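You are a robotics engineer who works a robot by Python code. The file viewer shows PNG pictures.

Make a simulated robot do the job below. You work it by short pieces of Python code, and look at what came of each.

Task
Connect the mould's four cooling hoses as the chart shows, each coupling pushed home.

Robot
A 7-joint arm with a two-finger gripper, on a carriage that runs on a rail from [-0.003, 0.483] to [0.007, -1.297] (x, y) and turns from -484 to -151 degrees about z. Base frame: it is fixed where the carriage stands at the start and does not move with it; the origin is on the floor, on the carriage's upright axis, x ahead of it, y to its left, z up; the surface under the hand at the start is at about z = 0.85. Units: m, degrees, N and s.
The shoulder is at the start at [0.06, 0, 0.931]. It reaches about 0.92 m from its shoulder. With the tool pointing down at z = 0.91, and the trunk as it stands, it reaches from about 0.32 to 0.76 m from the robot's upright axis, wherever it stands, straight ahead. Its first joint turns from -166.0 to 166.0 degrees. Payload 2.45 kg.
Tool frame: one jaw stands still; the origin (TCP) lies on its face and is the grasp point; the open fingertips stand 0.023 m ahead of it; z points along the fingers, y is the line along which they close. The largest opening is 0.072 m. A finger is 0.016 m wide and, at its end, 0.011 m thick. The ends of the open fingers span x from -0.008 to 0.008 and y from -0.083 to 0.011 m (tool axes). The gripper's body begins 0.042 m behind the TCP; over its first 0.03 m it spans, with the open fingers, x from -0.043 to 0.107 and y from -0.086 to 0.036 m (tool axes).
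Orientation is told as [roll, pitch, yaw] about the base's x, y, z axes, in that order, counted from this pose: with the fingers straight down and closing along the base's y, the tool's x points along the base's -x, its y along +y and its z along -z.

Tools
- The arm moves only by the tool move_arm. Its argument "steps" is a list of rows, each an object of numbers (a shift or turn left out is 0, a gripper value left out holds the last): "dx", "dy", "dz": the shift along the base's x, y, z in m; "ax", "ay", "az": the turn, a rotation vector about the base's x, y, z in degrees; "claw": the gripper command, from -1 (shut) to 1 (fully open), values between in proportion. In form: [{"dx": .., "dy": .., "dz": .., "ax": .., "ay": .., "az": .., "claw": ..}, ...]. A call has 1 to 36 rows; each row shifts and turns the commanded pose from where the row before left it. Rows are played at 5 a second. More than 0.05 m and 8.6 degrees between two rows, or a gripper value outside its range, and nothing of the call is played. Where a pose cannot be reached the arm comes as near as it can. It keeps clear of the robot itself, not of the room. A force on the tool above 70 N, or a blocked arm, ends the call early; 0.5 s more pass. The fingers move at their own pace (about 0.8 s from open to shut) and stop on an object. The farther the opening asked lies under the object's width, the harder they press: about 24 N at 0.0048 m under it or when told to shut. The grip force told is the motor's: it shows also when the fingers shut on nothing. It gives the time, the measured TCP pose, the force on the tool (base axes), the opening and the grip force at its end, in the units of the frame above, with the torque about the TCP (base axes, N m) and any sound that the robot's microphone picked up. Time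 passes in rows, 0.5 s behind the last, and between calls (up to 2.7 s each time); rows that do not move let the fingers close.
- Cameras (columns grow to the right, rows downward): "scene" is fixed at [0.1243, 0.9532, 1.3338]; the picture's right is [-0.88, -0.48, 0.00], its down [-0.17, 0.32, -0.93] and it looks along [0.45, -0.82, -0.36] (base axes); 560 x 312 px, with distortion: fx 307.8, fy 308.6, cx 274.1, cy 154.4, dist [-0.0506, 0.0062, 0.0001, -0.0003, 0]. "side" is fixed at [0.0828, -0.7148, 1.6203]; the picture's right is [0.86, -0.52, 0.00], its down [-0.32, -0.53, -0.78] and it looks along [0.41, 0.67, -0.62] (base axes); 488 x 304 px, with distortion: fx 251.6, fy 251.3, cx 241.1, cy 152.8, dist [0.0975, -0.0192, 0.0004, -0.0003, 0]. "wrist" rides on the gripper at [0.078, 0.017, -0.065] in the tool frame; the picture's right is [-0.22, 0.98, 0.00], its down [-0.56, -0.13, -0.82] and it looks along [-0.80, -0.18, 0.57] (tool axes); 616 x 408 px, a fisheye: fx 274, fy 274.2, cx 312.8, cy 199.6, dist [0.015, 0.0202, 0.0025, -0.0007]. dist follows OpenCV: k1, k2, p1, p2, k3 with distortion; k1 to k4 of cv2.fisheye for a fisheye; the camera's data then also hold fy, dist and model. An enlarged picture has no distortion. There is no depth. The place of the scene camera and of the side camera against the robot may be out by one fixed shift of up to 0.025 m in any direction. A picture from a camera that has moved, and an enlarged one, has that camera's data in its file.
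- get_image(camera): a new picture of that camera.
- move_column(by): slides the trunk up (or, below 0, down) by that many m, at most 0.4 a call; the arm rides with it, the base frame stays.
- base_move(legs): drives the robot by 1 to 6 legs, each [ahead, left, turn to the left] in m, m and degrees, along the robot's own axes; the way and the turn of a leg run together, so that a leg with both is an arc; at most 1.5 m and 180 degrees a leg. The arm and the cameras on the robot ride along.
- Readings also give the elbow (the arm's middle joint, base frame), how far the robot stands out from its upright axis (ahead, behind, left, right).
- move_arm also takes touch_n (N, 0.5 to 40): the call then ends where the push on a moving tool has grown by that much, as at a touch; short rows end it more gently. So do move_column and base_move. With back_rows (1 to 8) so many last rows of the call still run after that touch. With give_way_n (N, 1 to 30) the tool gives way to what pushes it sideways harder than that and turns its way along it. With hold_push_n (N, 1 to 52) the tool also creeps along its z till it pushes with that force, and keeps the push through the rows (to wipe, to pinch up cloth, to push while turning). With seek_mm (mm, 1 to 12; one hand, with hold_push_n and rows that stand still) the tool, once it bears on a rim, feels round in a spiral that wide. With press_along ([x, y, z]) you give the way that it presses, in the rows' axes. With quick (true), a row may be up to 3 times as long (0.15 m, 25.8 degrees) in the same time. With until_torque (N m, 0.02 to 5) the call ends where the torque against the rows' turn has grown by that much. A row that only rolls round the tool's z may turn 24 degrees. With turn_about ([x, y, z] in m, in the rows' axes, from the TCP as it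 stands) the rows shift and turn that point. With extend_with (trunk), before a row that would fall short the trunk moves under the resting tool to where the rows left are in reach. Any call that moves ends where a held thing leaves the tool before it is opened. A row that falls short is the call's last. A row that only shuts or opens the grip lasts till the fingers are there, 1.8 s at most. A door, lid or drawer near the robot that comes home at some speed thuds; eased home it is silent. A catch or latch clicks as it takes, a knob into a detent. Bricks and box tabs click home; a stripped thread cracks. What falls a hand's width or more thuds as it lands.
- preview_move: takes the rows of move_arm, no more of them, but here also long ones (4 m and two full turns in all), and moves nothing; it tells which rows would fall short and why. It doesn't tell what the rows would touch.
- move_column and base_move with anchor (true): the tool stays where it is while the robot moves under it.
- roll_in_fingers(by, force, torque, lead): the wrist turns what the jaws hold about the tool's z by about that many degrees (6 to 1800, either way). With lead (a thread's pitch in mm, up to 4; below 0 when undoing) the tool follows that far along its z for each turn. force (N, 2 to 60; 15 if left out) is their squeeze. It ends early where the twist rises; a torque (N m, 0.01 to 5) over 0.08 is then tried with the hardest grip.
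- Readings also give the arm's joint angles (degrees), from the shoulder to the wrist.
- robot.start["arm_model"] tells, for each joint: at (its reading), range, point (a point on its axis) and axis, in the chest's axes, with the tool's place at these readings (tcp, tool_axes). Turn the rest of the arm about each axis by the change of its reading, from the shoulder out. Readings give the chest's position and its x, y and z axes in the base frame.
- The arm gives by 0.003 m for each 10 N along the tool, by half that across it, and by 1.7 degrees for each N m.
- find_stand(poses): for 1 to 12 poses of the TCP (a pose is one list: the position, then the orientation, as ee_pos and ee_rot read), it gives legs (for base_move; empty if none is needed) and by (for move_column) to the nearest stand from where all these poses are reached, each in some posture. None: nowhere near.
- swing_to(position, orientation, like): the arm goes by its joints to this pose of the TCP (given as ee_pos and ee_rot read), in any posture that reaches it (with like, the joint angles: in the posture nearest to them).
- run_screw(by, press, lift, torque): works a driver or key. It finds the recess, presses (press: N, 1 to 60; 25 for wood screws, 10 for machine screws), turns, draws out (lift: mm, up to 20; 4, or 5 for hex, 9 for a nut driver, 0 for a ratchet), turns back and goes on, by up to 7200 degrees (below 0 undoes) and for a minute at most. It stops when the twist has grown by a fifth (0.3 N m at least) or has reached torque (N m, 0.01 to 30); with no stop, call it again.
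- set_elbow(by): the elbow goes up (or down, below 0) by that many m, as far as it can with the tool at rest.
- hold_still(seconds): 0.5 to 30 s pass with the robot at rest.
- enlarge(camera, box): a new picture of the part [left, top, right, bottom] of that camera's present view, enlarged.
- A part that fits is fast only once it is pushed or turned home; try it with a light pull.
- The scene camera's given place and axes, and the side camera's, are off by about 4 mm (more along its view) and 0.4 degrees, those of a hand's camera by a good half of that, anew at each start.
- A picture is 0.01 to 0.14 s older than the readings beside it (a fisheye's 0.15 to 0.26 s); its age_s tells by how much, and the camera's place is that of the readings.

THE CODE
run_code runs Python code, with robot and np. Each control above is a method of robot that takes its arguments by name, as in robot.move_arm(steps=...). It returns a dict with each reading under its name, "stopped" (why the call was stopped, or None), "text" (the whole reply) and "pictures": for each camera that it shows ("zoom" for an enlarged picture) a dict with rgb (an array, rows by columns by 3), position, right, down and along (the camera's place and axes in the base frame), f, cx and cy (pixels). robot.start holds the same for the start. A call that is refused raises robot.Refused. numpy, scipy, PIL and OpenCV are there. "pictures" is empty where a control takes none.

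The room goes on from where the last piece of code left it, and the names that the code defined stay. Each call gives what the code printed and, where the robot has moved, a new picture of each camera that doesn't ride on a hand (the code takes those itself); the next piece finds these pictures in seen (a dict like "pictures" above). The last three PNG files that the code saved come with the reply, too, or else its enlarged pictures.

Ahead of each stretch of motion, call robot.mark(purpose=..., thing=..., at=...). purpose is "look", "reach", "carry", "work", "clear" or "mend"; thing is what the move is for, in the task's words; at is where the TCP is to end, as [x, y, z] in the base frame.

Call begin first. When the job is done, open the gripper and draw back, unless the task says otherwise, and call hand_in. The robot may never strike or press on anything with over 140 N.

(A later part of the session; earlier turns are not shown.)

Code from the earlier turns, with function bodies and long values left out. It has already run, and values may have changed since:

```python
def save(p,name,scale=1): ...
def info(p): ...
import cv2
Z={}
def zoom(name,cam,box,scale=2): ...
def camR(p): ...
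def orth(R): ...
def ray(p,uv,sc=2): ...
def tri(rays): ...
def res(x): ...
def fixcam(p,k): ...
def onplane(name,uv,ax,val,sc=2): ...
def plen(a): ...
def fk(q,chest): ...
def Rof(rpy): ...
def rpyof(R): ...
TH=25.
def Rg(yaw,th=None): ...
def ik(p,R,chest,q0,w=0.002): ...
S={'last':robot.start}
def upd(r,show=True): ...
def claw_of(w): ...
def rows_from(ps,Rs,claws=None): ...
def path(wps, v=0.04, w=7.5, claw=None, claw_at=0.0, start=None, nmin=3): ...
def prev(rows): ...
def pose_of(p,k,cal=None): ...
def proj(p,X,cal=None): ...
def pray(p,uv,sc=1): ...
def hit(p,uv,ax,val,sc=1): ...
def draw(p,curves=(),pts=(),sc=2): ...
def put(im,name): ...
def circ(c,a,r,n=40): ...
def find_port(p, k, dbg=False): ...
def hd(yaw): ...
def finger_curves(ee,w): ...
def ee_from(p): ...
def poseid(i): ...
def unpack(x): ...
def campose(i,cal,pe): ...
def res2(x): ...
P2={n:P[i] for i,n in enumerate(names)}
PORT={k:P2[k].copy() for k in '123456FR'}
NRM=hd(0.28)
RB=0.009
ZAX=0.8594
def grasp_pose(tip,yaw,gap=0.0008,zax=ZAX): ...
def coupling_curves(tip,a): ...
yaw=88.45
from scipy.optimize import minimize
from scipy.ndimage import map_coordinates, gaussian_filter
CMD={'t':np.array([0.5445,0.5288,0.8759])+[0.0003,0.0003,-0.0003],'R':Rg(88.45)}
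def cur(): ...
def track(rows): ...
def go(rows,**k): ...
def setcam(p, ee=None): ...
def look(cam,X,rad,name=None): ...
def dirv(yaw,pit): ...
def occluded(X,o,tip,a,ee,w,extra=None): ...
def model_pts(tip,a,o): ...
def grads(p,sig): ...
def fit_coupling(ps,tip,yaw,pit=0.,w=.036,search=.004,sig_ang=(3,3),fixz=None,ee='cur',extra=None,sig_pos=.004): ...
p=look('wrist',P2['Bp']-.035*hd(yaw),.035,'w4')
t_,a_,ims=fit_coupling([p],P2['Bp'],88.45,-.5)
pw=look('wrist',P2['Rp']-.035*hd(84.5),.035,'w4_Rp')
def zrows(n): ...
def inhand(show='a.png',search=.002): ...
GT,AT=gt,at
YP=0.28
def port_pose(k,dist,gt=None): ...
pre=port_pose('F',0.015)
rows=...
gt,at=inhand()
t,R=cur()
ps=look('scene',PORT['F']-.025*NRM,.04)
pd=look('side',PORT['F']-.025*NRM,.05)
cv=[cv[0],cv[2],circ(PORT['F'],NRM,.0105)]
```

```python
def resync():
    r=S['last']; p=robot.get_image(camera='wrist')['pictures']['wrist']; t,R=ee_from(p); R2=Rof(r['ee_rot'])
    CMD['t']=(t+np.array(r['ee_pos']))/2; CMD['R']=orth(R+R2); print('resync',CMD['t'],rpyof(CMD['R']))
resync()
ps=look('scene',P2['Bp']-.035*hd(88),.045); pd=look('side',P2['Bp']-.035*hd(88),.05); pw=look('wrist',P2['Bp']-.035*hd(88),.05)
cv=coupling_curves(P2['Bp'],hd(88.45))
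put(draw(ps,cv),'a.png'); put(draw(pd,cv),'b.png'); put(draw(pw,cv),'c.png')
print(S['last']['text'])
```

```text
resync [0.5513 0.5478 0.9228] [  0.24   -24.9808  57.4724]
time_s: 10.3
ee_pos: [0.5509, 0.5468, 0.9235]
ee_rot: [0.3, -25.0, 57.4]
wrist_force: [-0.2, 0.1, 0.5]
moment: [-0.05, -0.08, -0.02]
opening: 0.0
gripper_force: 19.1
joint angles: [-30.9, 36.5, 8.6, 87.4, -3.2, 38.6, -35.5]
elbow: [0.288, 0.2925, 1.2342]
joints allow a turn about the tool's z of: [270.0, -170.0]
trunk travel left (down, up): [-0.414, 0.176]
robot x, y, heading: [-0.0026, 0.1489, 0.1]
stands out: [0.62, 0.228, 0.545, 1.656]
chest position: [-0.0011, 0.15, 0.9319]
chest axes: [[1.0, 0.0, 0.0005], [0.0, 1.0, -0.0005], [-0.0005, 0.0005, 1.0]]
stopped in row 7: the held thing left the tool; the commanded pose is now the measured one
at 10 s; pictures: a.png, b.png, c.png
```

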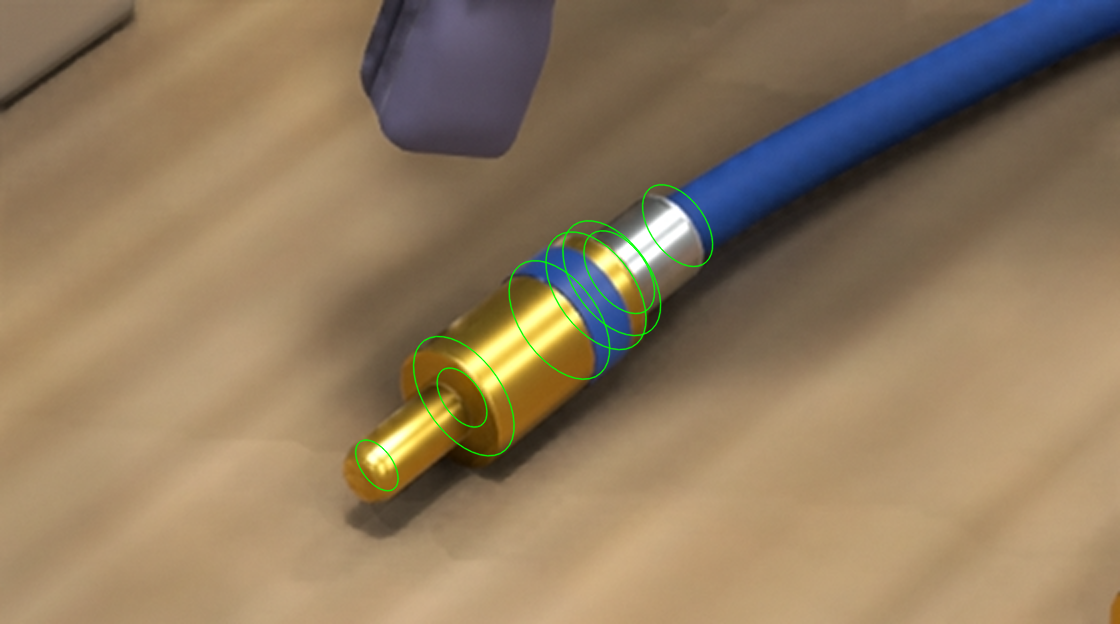

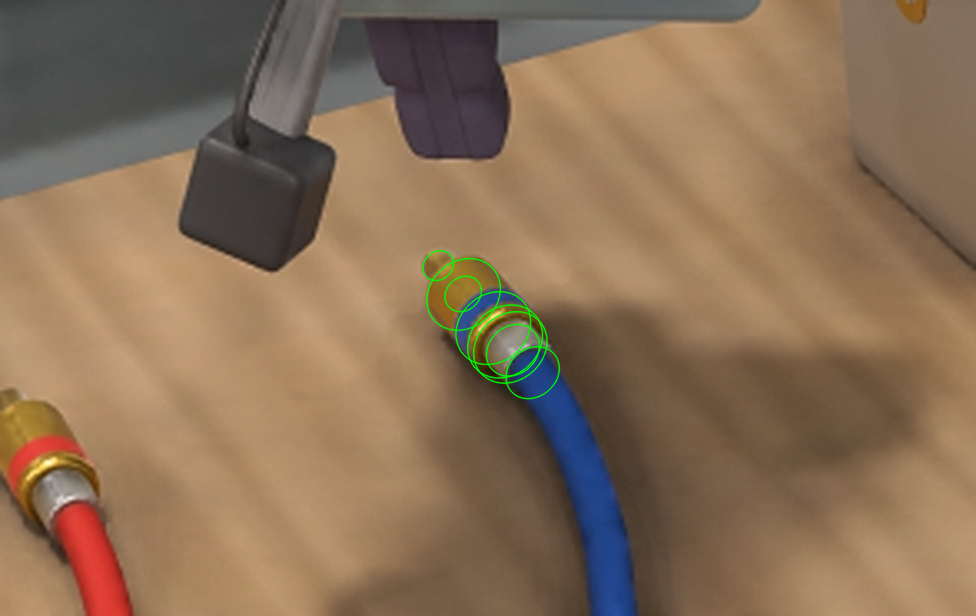

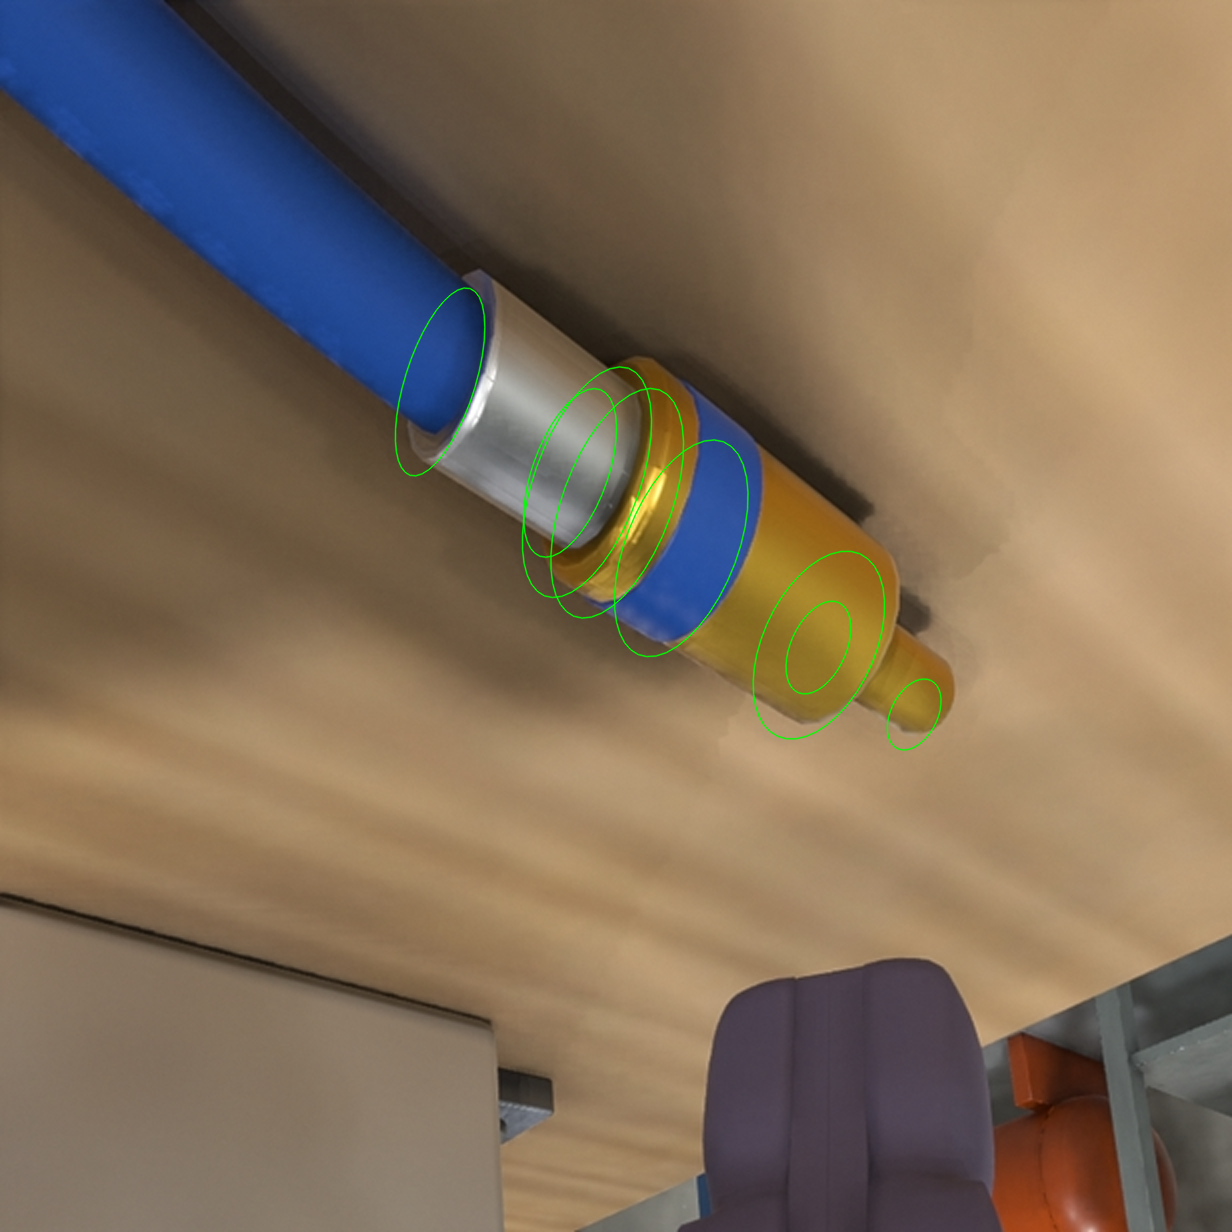

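```python
tp,ap,ims=fit_coupling([ps,pd],P2['Bp']+[0,.003,0],88.45,0,w=0,search=0,fixz=ZAX)
tp2,ap2,ims2=fit_coupling([pw],P2['Bp']+[0,.002,0],88.45,0,w=0,search=.002)
TH=22.; BACK=0.033
def grasp_pose(tip,yaw,gap=0.0006,m=0.0002,th=None,back=None):
    th=TH if th is None else th; back=BACK if back is None else back; c,s=np.cos(np.radians(th)),np.sin(np.radians(th))
    zt=0.8503+m+.008*s+.023*c; zc=(zt-ZAX)/c
    G=np.array(tip,float)-back*hd(yaw); G[2]=ZAX; R=Rg(yaw,th)
    return G-R@np.array([0,-(RB+gap),zc]),R
yaw=float(np.degrees(np.arctan2(ap[1],ap[0]))); g,R=grasp_pose(tp,yaw); print(g,yaw)
pre=g-0.02*R[:,2]+.001*R[:,1]
rows=path([(g-0.042*R[:,2]+.001*R[:,1],[0,-TH,yaw-2]),(pre,[0,-TH,yaw])],v=0.02,claw=0.0,claw_at=0)+zrows(2); prev(rows)
robot.mark(purpose='mend',thing='blue hose, coupling near the manifold',at=g.tolist())
r=go(rows)
pw=look('wrist',tp-.035*ap,.04); tp2,ap2,ims=fit_coupling([pw],tp,yaw,0,search=.003); put(ims[0],'a.png')
```

```text
tip [0.5571 0.5761 0.8585] yaw 88.07 pitch -0.52 cost -4.38
 in tool: axis at x=0 [ 0.   11.8  71.11] back -3.4 dir [-0.7764  0.5074  0.3738]
tip [0.5559 0.5763 0.8568] yaw 89.14 pitch 0.29 cost -2.09
 in tool: axis at x=0 [ 0.   13.79 72.94] back -5.0 dir [-0.7736  0.5235  0.357 ]
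[0.5462 0.5372 0.8748] 88.06928936296612
9 every row is in reach
{'stopped': None, 'time_s': 12.6, 'ee_pos': [0.5462, 0.5284, 0.8935], 'ee_rot': [-0.2, -21.9, 88.3], 'wrist_force': [0.4, -0.3, 0.4], 'moment': [0.03, 0.01, -0.01], 'opening': 0.036, 'gripper_force': 0.1, 'joint angles': [-18.8, 41.5, 22.8, 85.6, -9.0, 48.6, -69.0]}
  >> ['mean force: [0.03, 0.16, -0.17]']
reading-CMD mm [ 1.3 -1.4  0.1]
tip [0.5547 0.5768 0.8583] yaw 88.14 pitch -0.09 cost -1.49
 in tool: axis at x=0 [-0.   -8.17 37.74] back 33.2 dir [-0.9266  0.0012  0.3761]
at 13 s; pictures: scene, side, a.png
```

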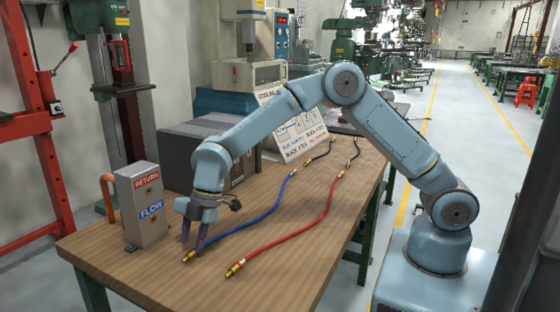

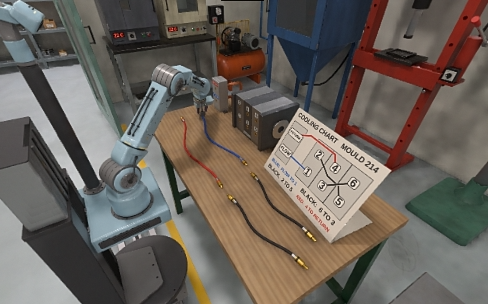

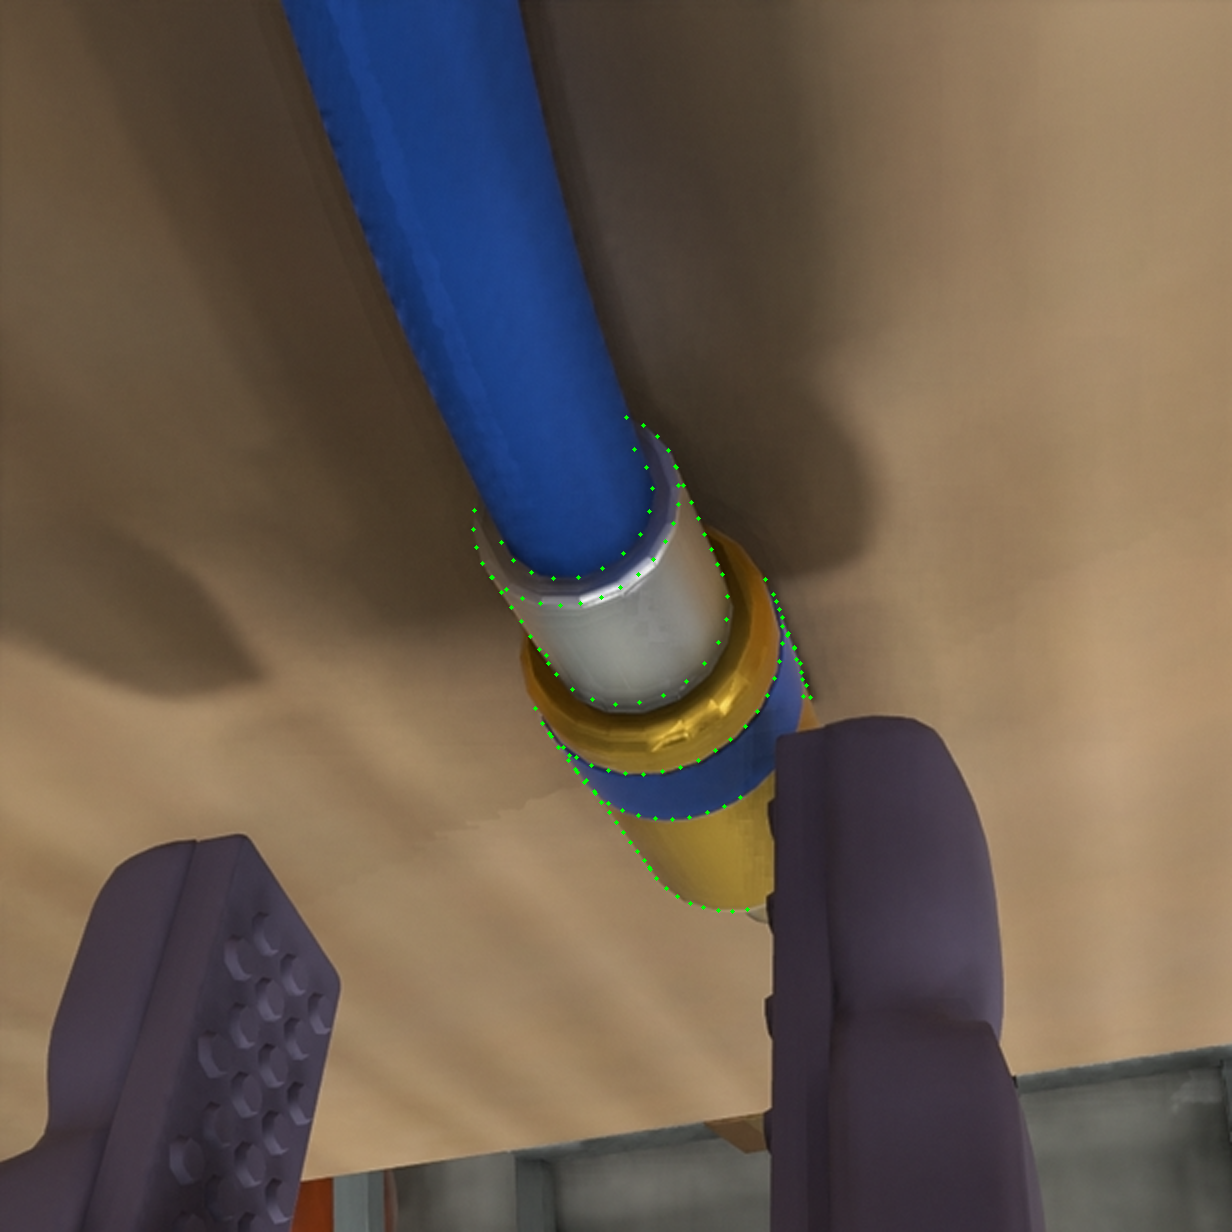

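```python
t,R=cur()
def row(d,**k): return dict(dx=float(d[0]),dy=float(d[1]),dz=float(d[2]),**k)
rows=[row(R@[0,.0017,.005]),row(R@[0,0,.005]),row(R@[0,0,.005]),row(R@[0,0,.003]),row(R@[0,0,.002]),row(R@[0,0,.0015]),row(R@[0,0,.001]),row(R@[0,0,.001])]
r=go(rows+zrows(2),touch_n=3); print(r['text'])
pw=look('wrist',tp-.035*ap,.035); tp2,ap2,ims=fit_coupling([pw],tp2,yaw,0,search=.003); put(ims[0],'a.png')
```

```text
{'stopped': "stopped in row 8: the force on the tool changed by as much as was asked; the commanded pose now lies on the row's line, as far along as the tool got", 'time_s': 14.8, 'ee_pos': [0.5433, 0.5369, 0.8754], 'ee_rot': [-0.2, -21.9, 88.3], 'wrist_force': [-0.2, 0.4, -0.3], 'moment': [-0.03, -0.01, -0.02], 'opening': 0.036, 'gripper_force': 0.0, 'joint angles': [-19.9, 43.4, 22.5, 85.7, -8.8, 46.1, -67.7]}
  >> ["stopped in row 8: the force on the tool changed by as much as was asked; the commanded pose now lies on the row's line, as far along as the tool got"]
STOPPED: CMD is uncertain
reading-CMD mm [-0.2 -1.7  3.8]
time_s: 14.8
ee_pos: [0.5433, 0.5369, 0.8754]
ee_rot: [-0.2, -21.9, 88.3]
wrist_force: [-0.2, 0.4, -0.3]
moment: [-0.03, -0.01, -0.02]
opening: 0.036
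gripper_force: 0.0
joint angles: [-19.9, 43.4, 22.5, 85.7, -8.8, 46.1, -67.7]
elbow: [0.3401, 0.2678, 1.1995]
joints allow a turn about the tool's z of: [330.0, -130.0]
trunk travel left (down, up): [-0.414, 0.176]
robot x, y, heading: [-0.0026, 0.1489, 0.1]
stands out: [0.623, 0.228, 0.545, 1.656]
chest position: [-0.0006, 0.1496, 0.9318]
chest axes: [[1.0, 0.0, 0.0], [0.0, 1.0, 0.0], [0.0, 0.0, 1.0]]
stopped in row 8: the force on the tool changed by as much as was asked; the commanded pose now lies on the row's line, as far along as the tool got
tip [0.5547 0.5767 0.8557] yaw 88.08 pitch -0.02 cost -1.39
 in tool: axis at x=0 [ 0.   -9.91 17.15] back 32.0 dir [-0.9271  0.0002  0.3749]
at 15 s; pictures: scene, side, a.png
```

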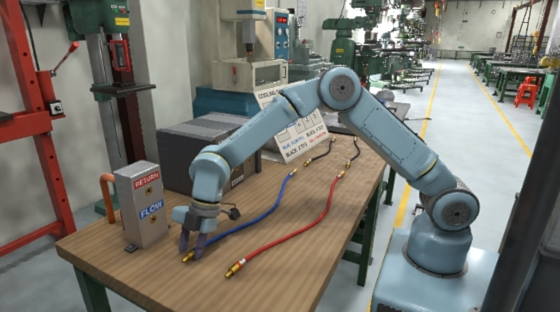

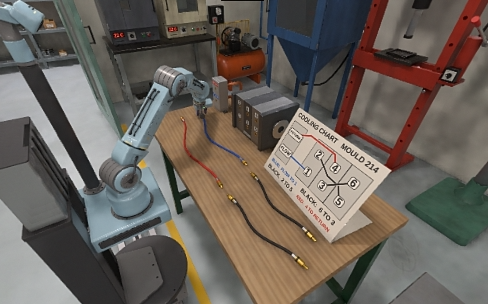

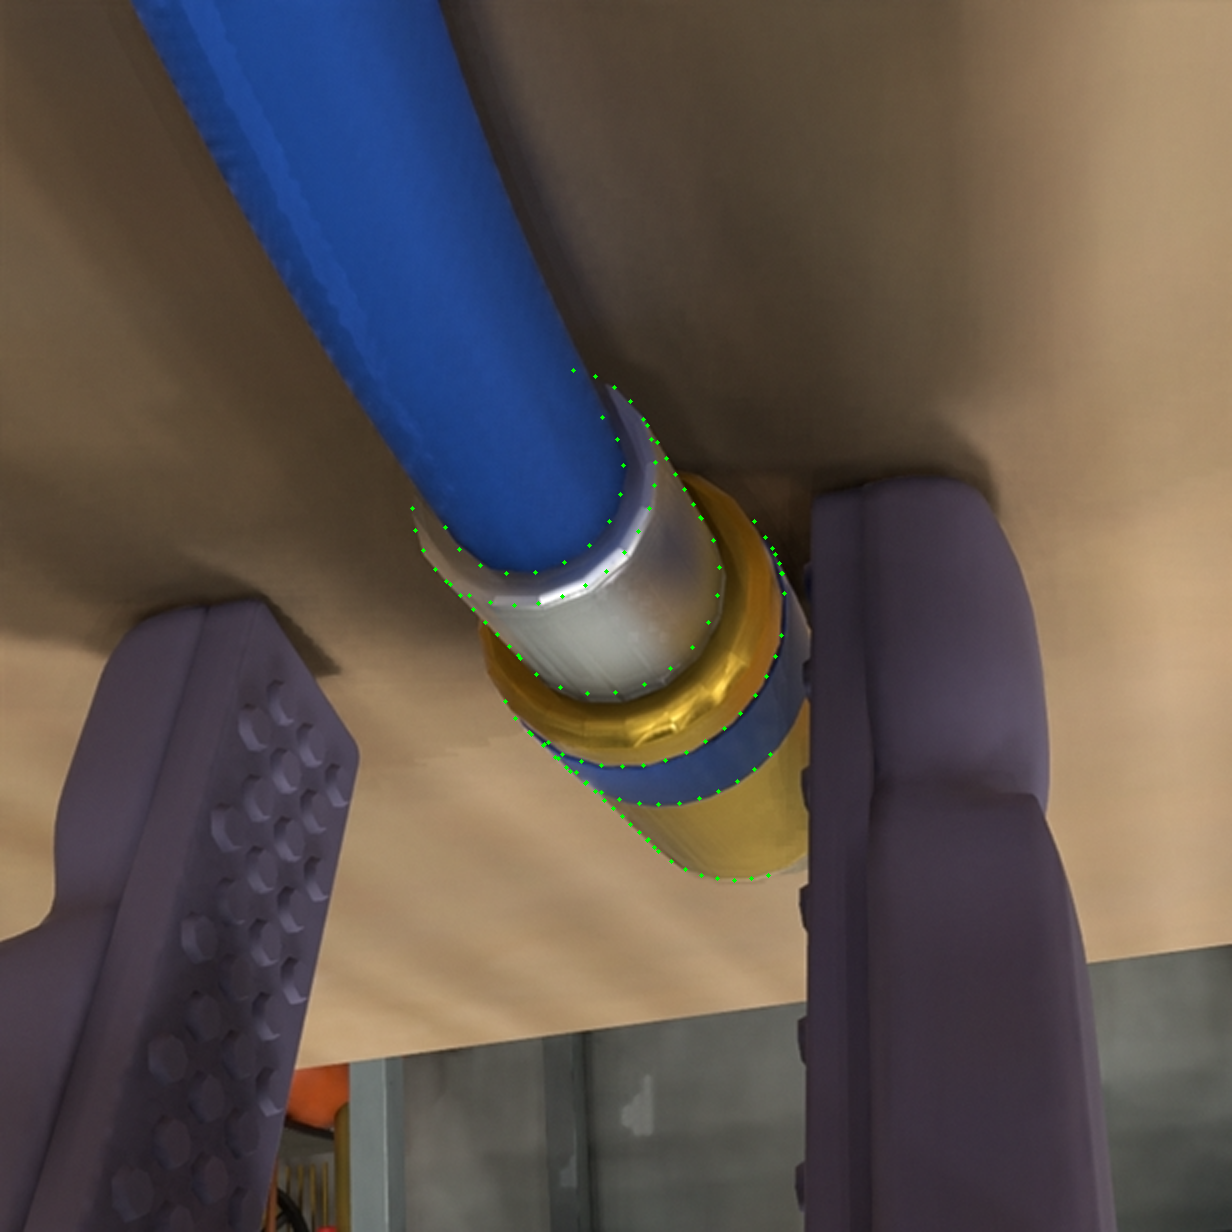

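```python
t,R=cur(); CMD['t']=t-R[:,2]*((0.8753-t[2])/-R[2,2]); print(CMD['t'])
r=go([row(-.0012*hd(yaw)+[0,0,-.0004]),dict(claw=-1)])
def nominal(th=None,back=None,zc=.0168):
    th=TH if th is None else th; a=np.array([-np.cos(np.radians(th)),0,np.sin(np.radians(th))]); return np.array([0,-.0085,zc])+(BACK if back is None else back)*a,a
GT,AT=nominal()
GT,AT=inhand(None)
r=go([row([0,0,.003])]*4+zrows(2))
gt,at=inhand('a.png')
t,R=cur(); ps=look('scene',t+R@gt-.035*(R@at),.04); put(draw(ps),'b.png')
```

```text
[0.5435 0.5371 0.8753]
{'stopped': None, 'time_s': 15.7, 'ee_pos': [0.545, 0.5356, 0.8735], 'ee_rot': [-0.2, -22.0, 88.3], 'wrist_force': [-0.7, 0.7, 2.8], 'moment': [0.02, 0.09, 0.04], 'opening': 0.0167, 'gripper_force': 23.9, 'joint angles': [-19.7, 43.4, 22.6, 85.7, -8.7, 46.1, -67.8]}
reading-CMD mm [ 1.6 -0.3 -1.4]
tip [0.5532 0.574  0.8589] yaw 87.99 pitch -0.43 cost -1.23
 in tool: axis at x=0 [ 0.   -8.38 17.04] back 32.0 dir [-0.9244 -0.0015  0.3815]
{'stopped': None, 'time_s': 17.0, 'ee_pos': [0.5435, 0.5366, 0.8873], 'ee_rot': [-0.1, -21.9, 88.3], 'wrist_force': [-0.5, -0.7, -0.9], 'moment': [0.02, -0.04, 0.01], 'opening': 0.0167, 'gripper_force': 23.3, 'joint angles': [-19.7, 42.4, 22.7, 85.3, -9.1, 47.7, -68.0]}
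  >> ['mean force: [-0.2, -0.04, -0.45]']
reading-CMD mm [0.1 0.7 0.4]
tip [0.5535 0.5744 0.8705] yaw 87.59 pitch -0.71 cost -1.24
 in tool: axis at x=0 [ 0.   -8.52 17.23] back 32.3 dir [-0.9224 -0.0083  0.3861]
at 17 s; pictures: scene, side, a.png, b.png
```

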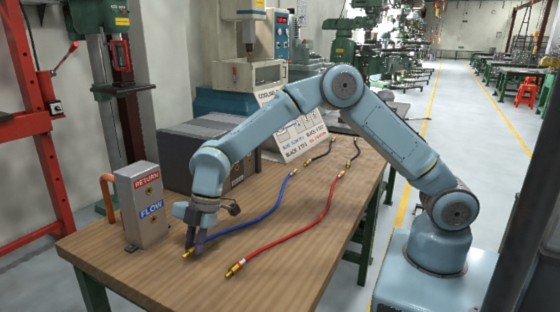

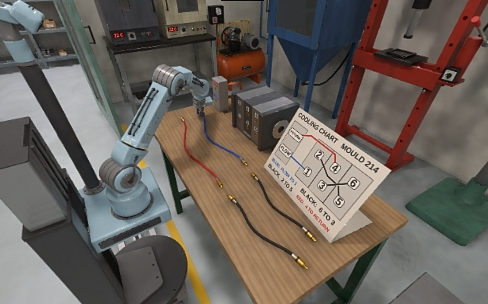

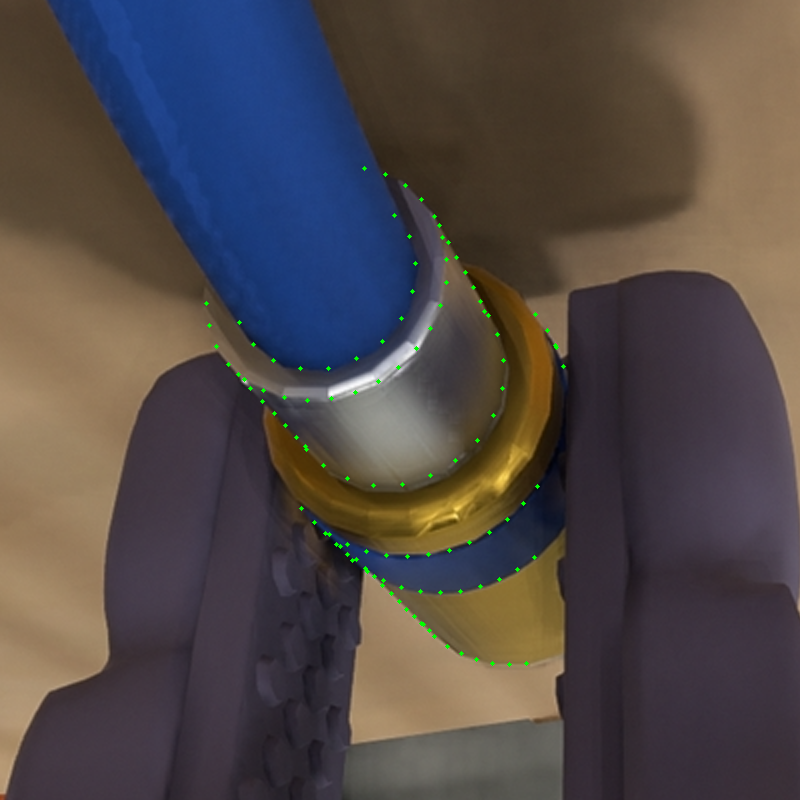

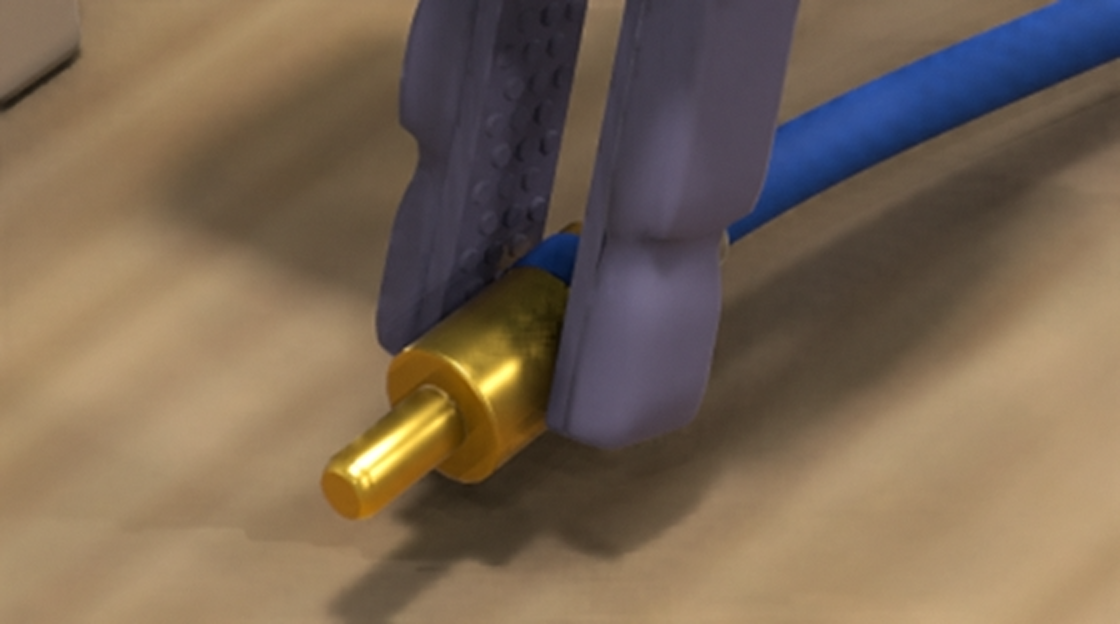

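```python
GT,AT=nominal(back=.0322,zc=.0171)
t,R=cur(); pre=port_pose('F',0.015); print(pre)
rows=path([(t+[0.002,0.003,.022],[0,-TH,82]),([.558,.550,.925],[0,-TH,55])],v=0.012,w=4.5)+zrows(2)
robot.mark(purpose='carry',thing='blue hose coupling to FLOW',at=pre.tolist())
r=go(rows)
if r['stopped']: resync()
gt,at=inhand('a.png')
t,R=cur(); ps=look('scene',t+R@gt-.035*(R@at),.07); put(draw(ps),'b.png')
```

```text
[0.6147 0.5554 0.9312]
{'stopped': None, 'time_s': 19.5, 'ee_pos': [0.5574, 0.5512, 0.9255], 'ee_rot': [-0.1, -22.0, 55.0], 'wrist_force': [0.3, -0.5, -0.4], 'moment': [-0.01, 0.01, 0.04], 'opening': 0.0167, 'gripper_force': 23.7, 'joint angles': [-33.1, 37.9, 6.2, 83.4, -7.3, 44.2, -32.0]}
  >> ['mean force: [0.24, 0.0, -0.69]']
reading-CMD mm [-0.6  1.2  0.5]
tip [0.5873 0.5767 0.9086] yaw 54.77 pitch -0.71 cost -1.29
 in tool: axis at x=0 [ 0.   -8.53 17.25] back 32.2 dir [-0.9225 -0.0041  0.386 ]
at 20 s; pictures: scene, side, a.png, b.png
```

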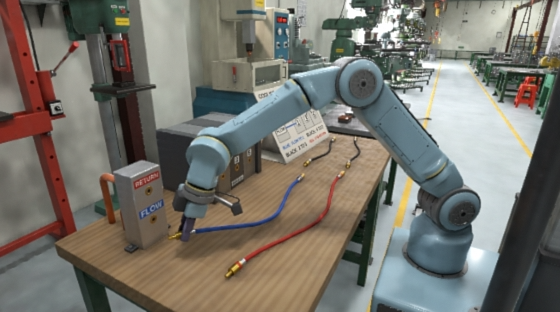

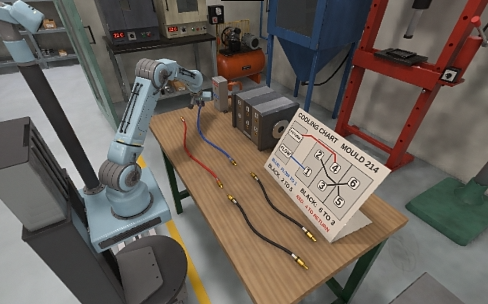

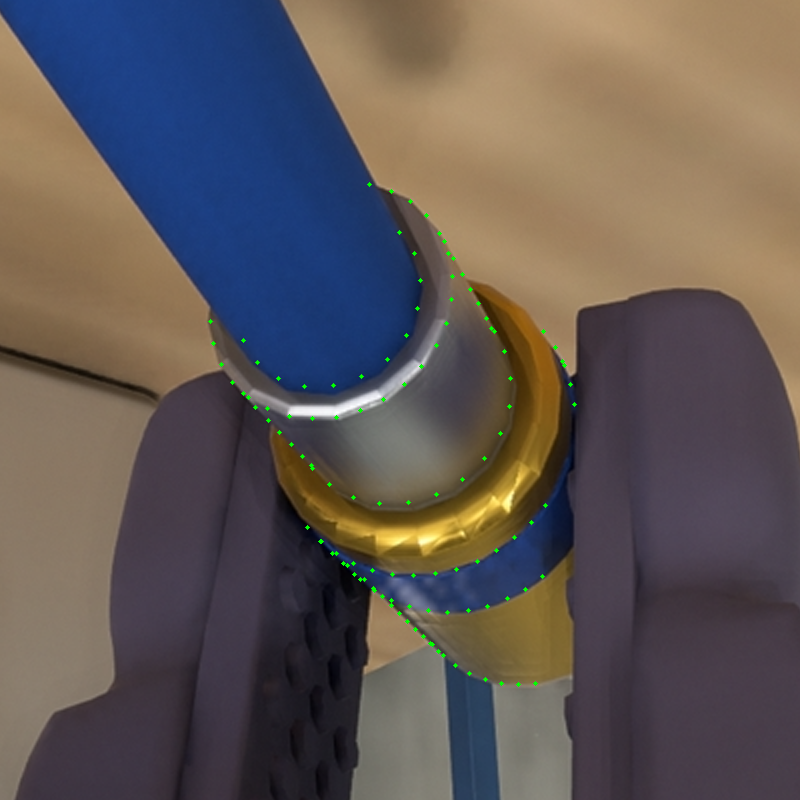

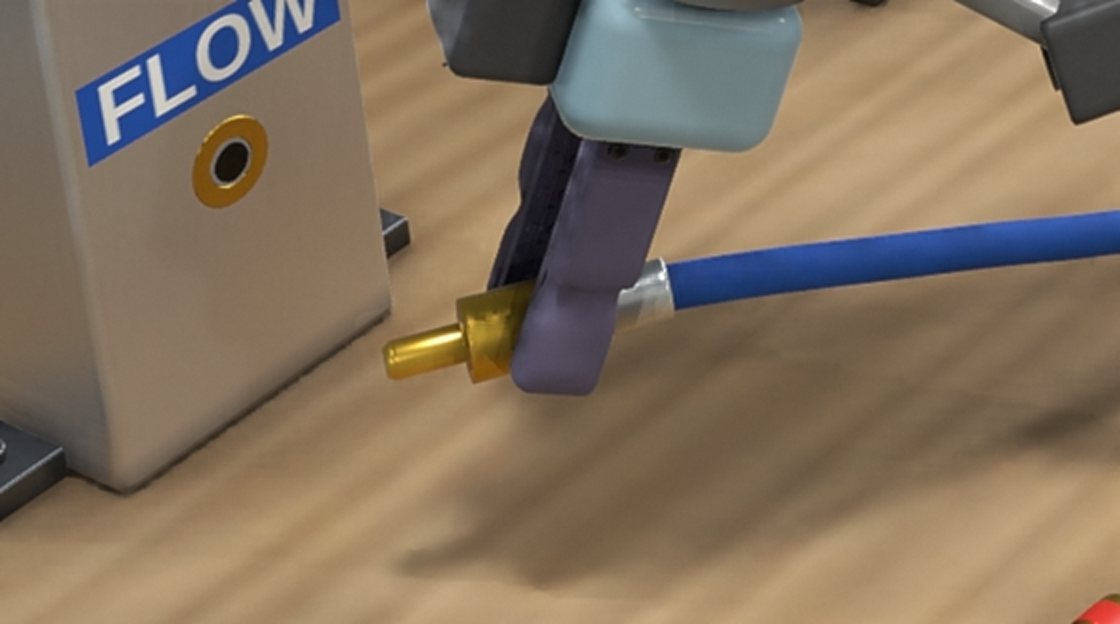

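```python
pw=look('wrist',PORT['F'],.03,'w5_F'); find_port(pw,'F',True)
pre=port_pose('F',0.012)
rows=path([([.574,.555,.931],[0,-TH,25]),(pre-[.016,0,0],[0,-TH,4]),(pre,[0,-TH,YP])],v=0.015,w=5.5)+zrows(2)
r=go(rows)
if r['stopped']: resync()
gt,at=inhand(None)
def check(k,gt,at,names=('b.png','c.png')):
    t,R=cur(); tip=t+R@gt; a=R@at; c=(tip+PORT[k])/2-.012*NRM
    ps=look('scene',c,.03); pd=look('side',c,.04)
    tp,ap,ims=fit_coupling([ps,pd],tip,np.degrees(np.arctan2(a[1],a[0])),np.degrees(np.arcsin(a[2])),w=.017,search=0,sig_ang=(1,1),sig_pos=.002)
    for p,im,n in zip((ps,pd),ims,names):
        uv=(proj(p,circ(PORT[k],NRM,.0105))+.5)*2-.5; cv2.polylines(im,[np.round(uv*16).astype(np.int32)],False,(255,0,255),1,cv2.LINE_AA,4); put(im,n)
    side=np.cross([0,0,1.],NRM)
    for nm,x in(('hand model',tip),('fixed cams',tp)): d=x-PORT[k]; print(nm,'along %.1f side %.2f up %.2f'%(d@NRM*1000,d@side*1000,d[2]*1000))
    return tp,ap,ps,pd
tp,ap,ps,pd=check('F',gt,at)
save(robot.get_image(camera='wrist')['pictures']['wrist'],'a.png',2)
```

```text
F [ 0.   -0.76 -0.45] 20.8 21.1
{'stopped': None, 'time_s': 22.5, 'ee_pos': [0.6183, 0.5551, 0.9295], 'ee_rot': [-0.2, -21.9, 0.6], 'wrist_force': [0.1, 0.4, -0.9], 'moment': [-0.01, -0.03, 0.04], 'opening': 0.0167, 'gripper_force': 23.8, 'joint angles': [-50.3, 48.3, -22.3, 64.5, -11.8, 60.3, 18.6]}
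  >> ['mean force: [0.21, 0.21, -0.94]']
reading-CMD mm [ 0.6 -0.3 -1.7]
tip [0.6564 0.5474 0.9151] yaw 0.75 pitch -0.21 cost -1.09
 in tool: axis at x=0 [ 0.   -8.44 17.19] back 32.3 dir [-0.9258  0.0081  0.378 ]
tip [0.6591 0.5485 0.9145] yaw 1.70 pitch -0.08 cost -1.91
 in tool: axis at x=0 [ 0.   -8.01 18.01] back 34.7 dir [-0.9264  0.0249  0.3758]
hand model along -11.9 side 0.33 up -0.20
fixed cams along -9.2 side 1.35 up -0.89
at 23 s; pictures: scene, side, b.png, c.png, a.png
```

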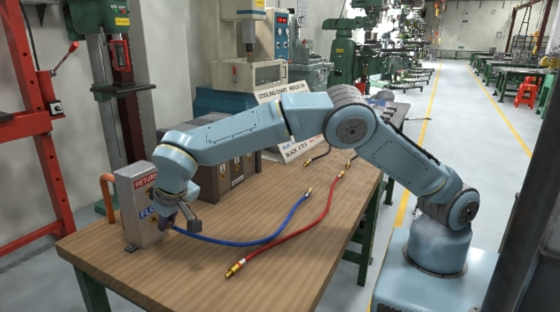

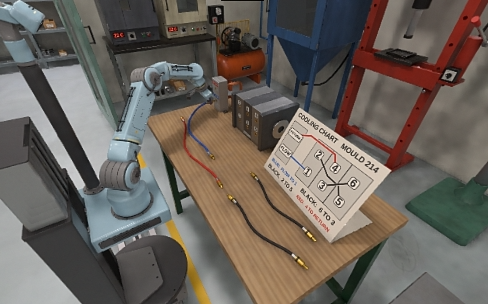

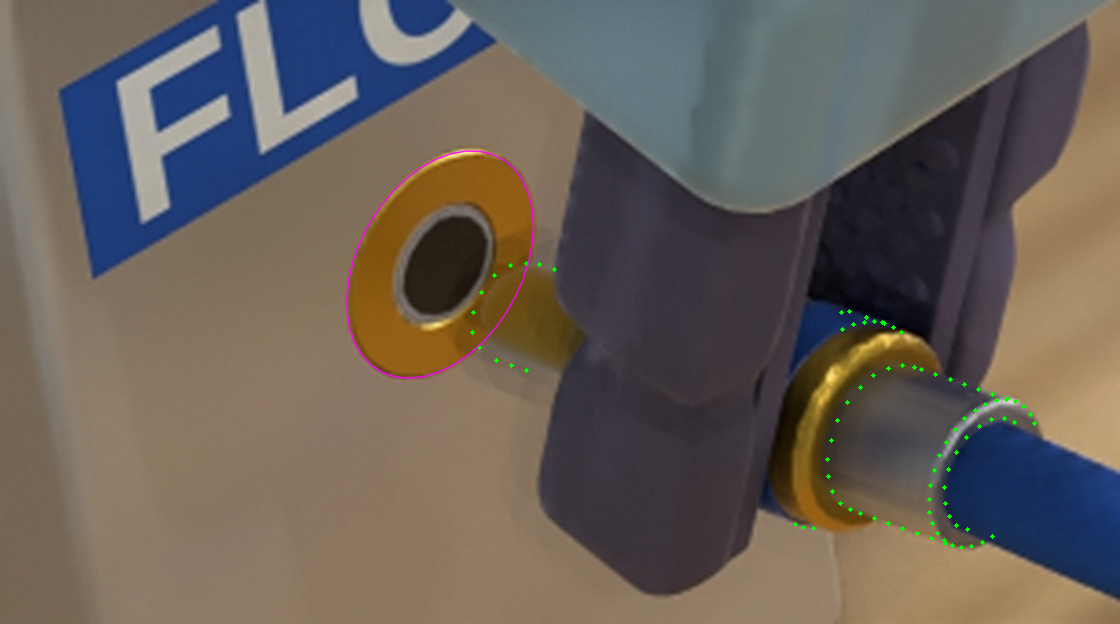

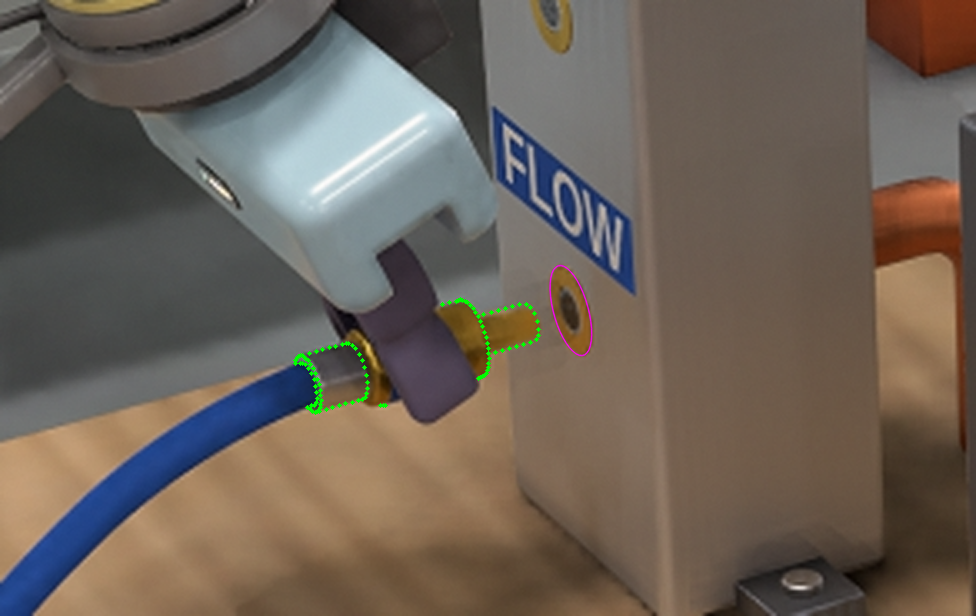

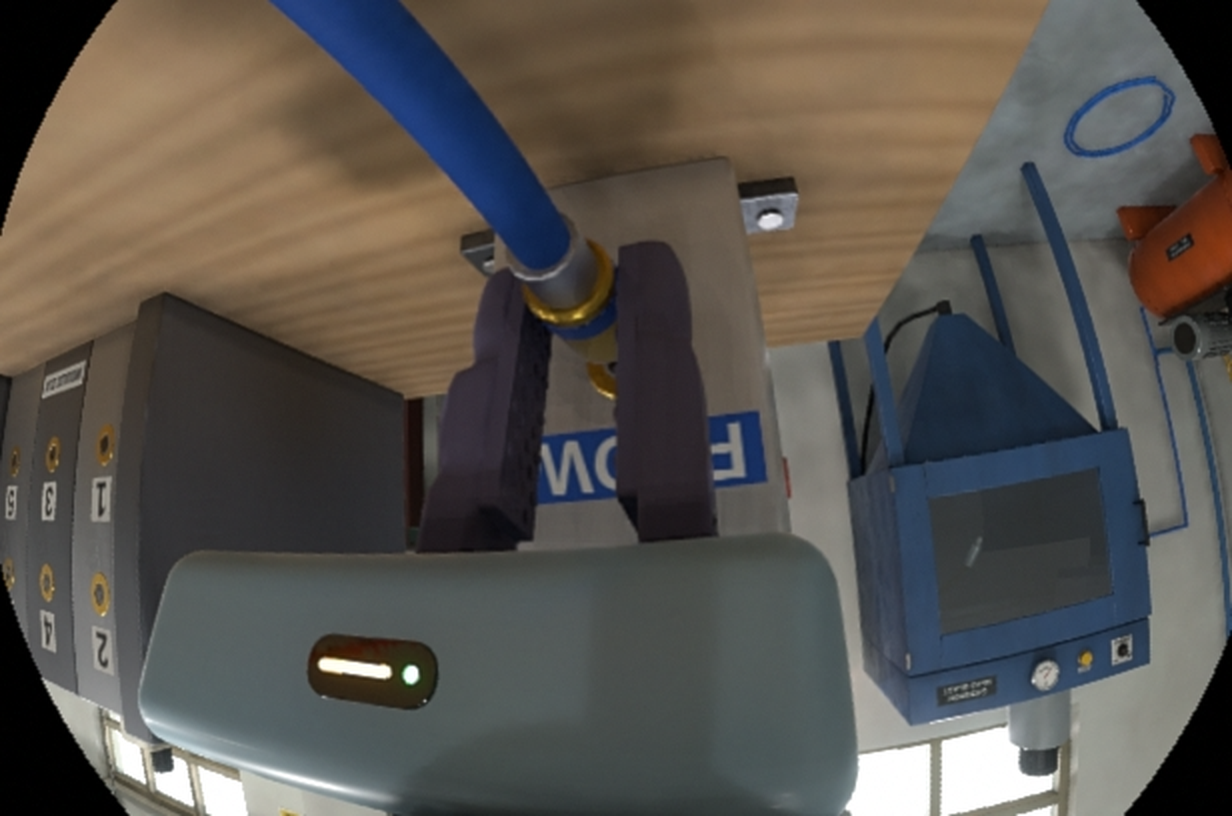

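```python
SIDE=np.cross([0,0,1.],NRM)
def fit_ring(p,k,tip,a,along=0.,show=None):
    # ring centre in the face plane, from its visible edges
    o=pose_of(p,p['k'])[1]; ee=cur(); th=np.linspace(0,2*np.pi,90,endpoint=False); c0=PORT[k]+along*NRM; up=np.array([0,0,1.])
    U=np.outer(np.cos(th),SIDE)+np.outer(np.sin(th),up); T=np.outer(-np.sin(th),SIDE)+np.outer(np.cos(th),up)
    X0=np.vstack([c0+.0105*U,c0+.0056*U,c0+.0045*U]); T=np.vstack([T,T,T]); mm=p['f']*.001/np.linalg.norm(o-c0); x=np.zeros(2)
    for sg in(.5,.25,.15):
        G=grads(p,max(.9,sg*mm)); v=~occluded(X0+(x[0]*SIDE+x[1]*up)/1000,o,tip,a,ee,.017)
        def cost(x):
            X=X0[v]+(x[0]*SIDE+x[1]*up)/1000; uv=proj(p,X); tv=proj(p,X+1e-4*T[v])-uv; tv/=np.linalg.norm(tv,axis=1)[:,None]; co=[uv[:,1],uv[:,0]]; mg=0
            for gx,gy in G: mg=mg+(map_coordinates(gx,co,order=1)*-tv[:,1]+map_coordinates(gy,co,order=1)*tv[:,0])**2
            return -np.sum(np.log1p(np.sqrt(mg)/2.5))
        if sg==.5:
            g=np.arange(-3,3.01,.3); x=np.array(min((cost([i,j]),i,j) for i in g for j in g)[1:])
        x=minimize(cost,x,method='Nelder-Mead',options=dict(initial_simplex=np.vstack([x,x+np.eye(2)*.3]))).x
    if show:
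        im=draw(p)
        for u_,v_ in (proj(p,X0[v]+(x[0]*SIDE+x[1]*up)/1000)+.5)*2-.5: cv2.circle(im,(int(round(u_)),int(round(v_))),2,(0,255,0),-1)
        put(im,show)
    return x
t,R=cur(); tip=t+R@gt; a=R@at
pw=look('wrist',PORT['F'],.025)
for al in(0,-.0025):
    x=fit_ring(pw,'F',tip,a,al,'a.png'); d=tip-PORT['F']; print(al,x,'tip rel port: side %.2f up %.2f'%(d@SIDE*1000-x[0],d[2]*1000-x[1]))
print(fit_ring(ps,'F',tp,ap),fit_ring(pd,'F',tp,ap))
```

```text
0 [-1.0583  0.4021] tip rel port: side 1.39 up -0.60
-0.0025 [-0.4734  1.0426] tip rel port: side 0.80 up -1.24
[-0.2961 -0.1672] [ 0.3239 -0.077 ]
at 23 s; pictures: a.png
```

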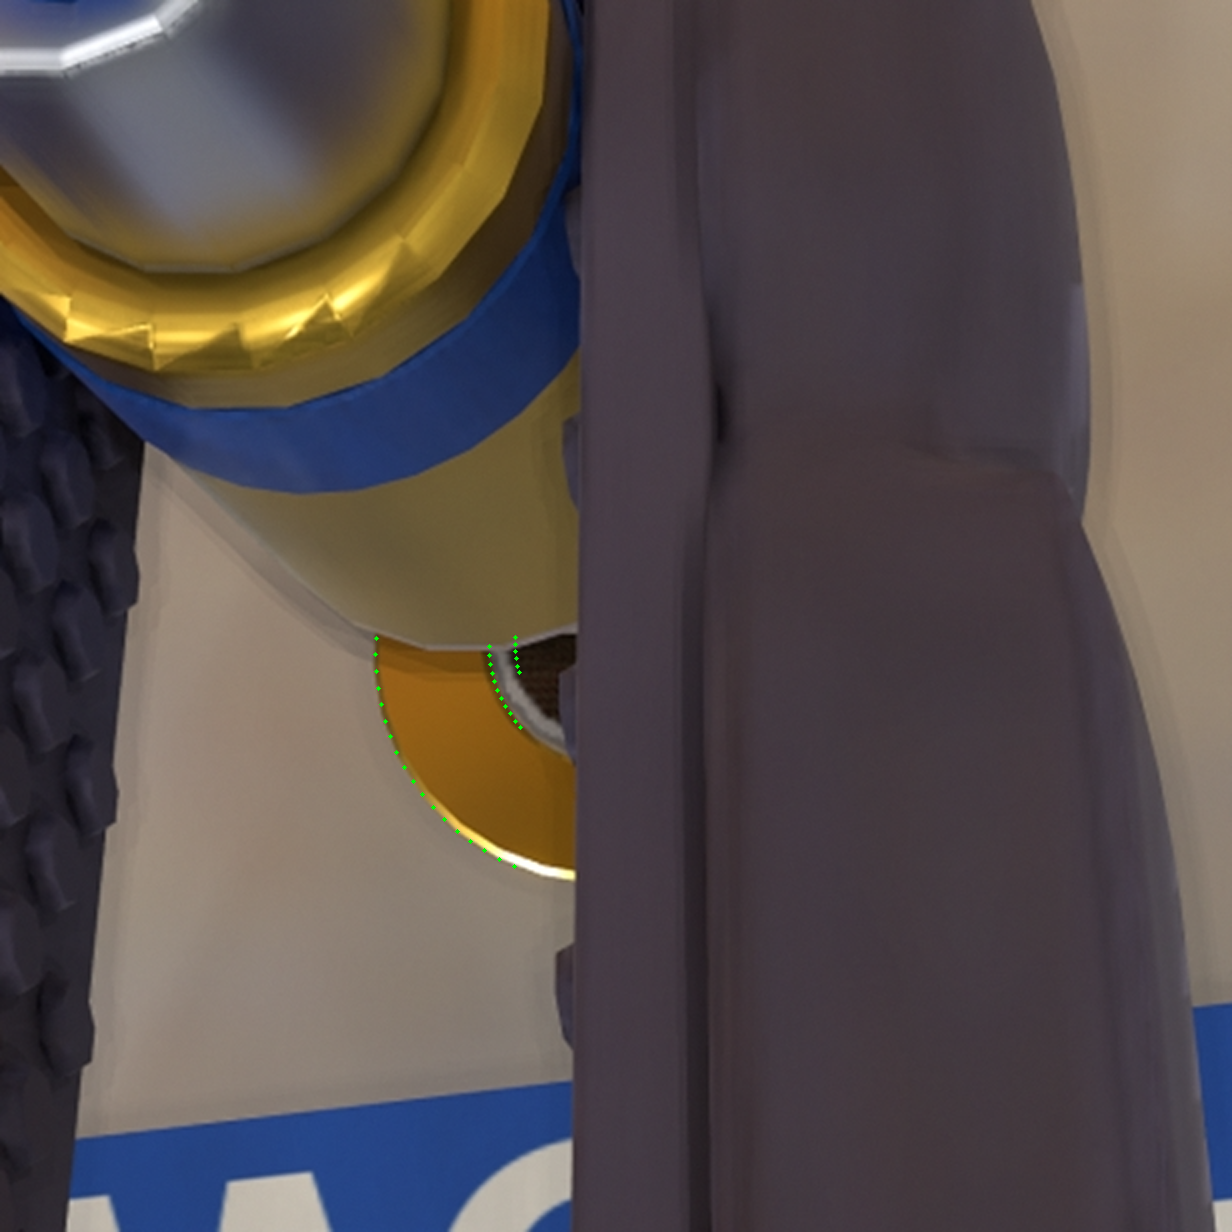

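```python
robot.mark(purpose='work',thing='push the blue coupling home in FLOW',at=port_pose('F',-.016).tolist())
t0,_=cur()
rows=[row(-.0010*SIDE+[0,0,.0008]+.003*NRM,az=-0.4)]+[row(.004*NRM)]*2+[row(.003*NRM)]*5+zrows(1)
r=go(rows,touch_n=7); print((np.array(r['ee_pos'])-t0)@NRM)
pd=look('side',PORT['F']-.018*NRM,.04); put(draw(pd),'a.png'); ps=look('scene',PORT['F']-.018*NRM+[0,0,.03],.06); put(draw(ps),'b.png')
```

```text
{'stopped': "stopped in row 7: the force on the tool changed by as much as was asked; the commanded pose now lies on the row's line, as far along as the tool got", 'time_s': 24.7, 'ee_pos': [0.6356, 0.5553, 0.9313], 'ee_rot': [-0.2, -21.9, 0.3], 'wrist_force': [3.1, 2.1, 1.4], 'moment': [0.04, -0.08, 0.13], 'opening': 0.0167, 'gripper_force': 24.2, 'joint angles': [-48.4, 50.5, -22.0, 59.7, -12.2, 63.3, 17.1]}
  >> ["stopped in row 7: the force on the tool changed by as much as was asked; the commanded pose now lies on the row's line, as far along as the tool got"]
STOPPED: CMD is uncertain
reading-CMD mm [-8.1  0.7 -0.7]
0.017944192926107435
at 25 s; pictures: scene, side, a.png, b.png
```

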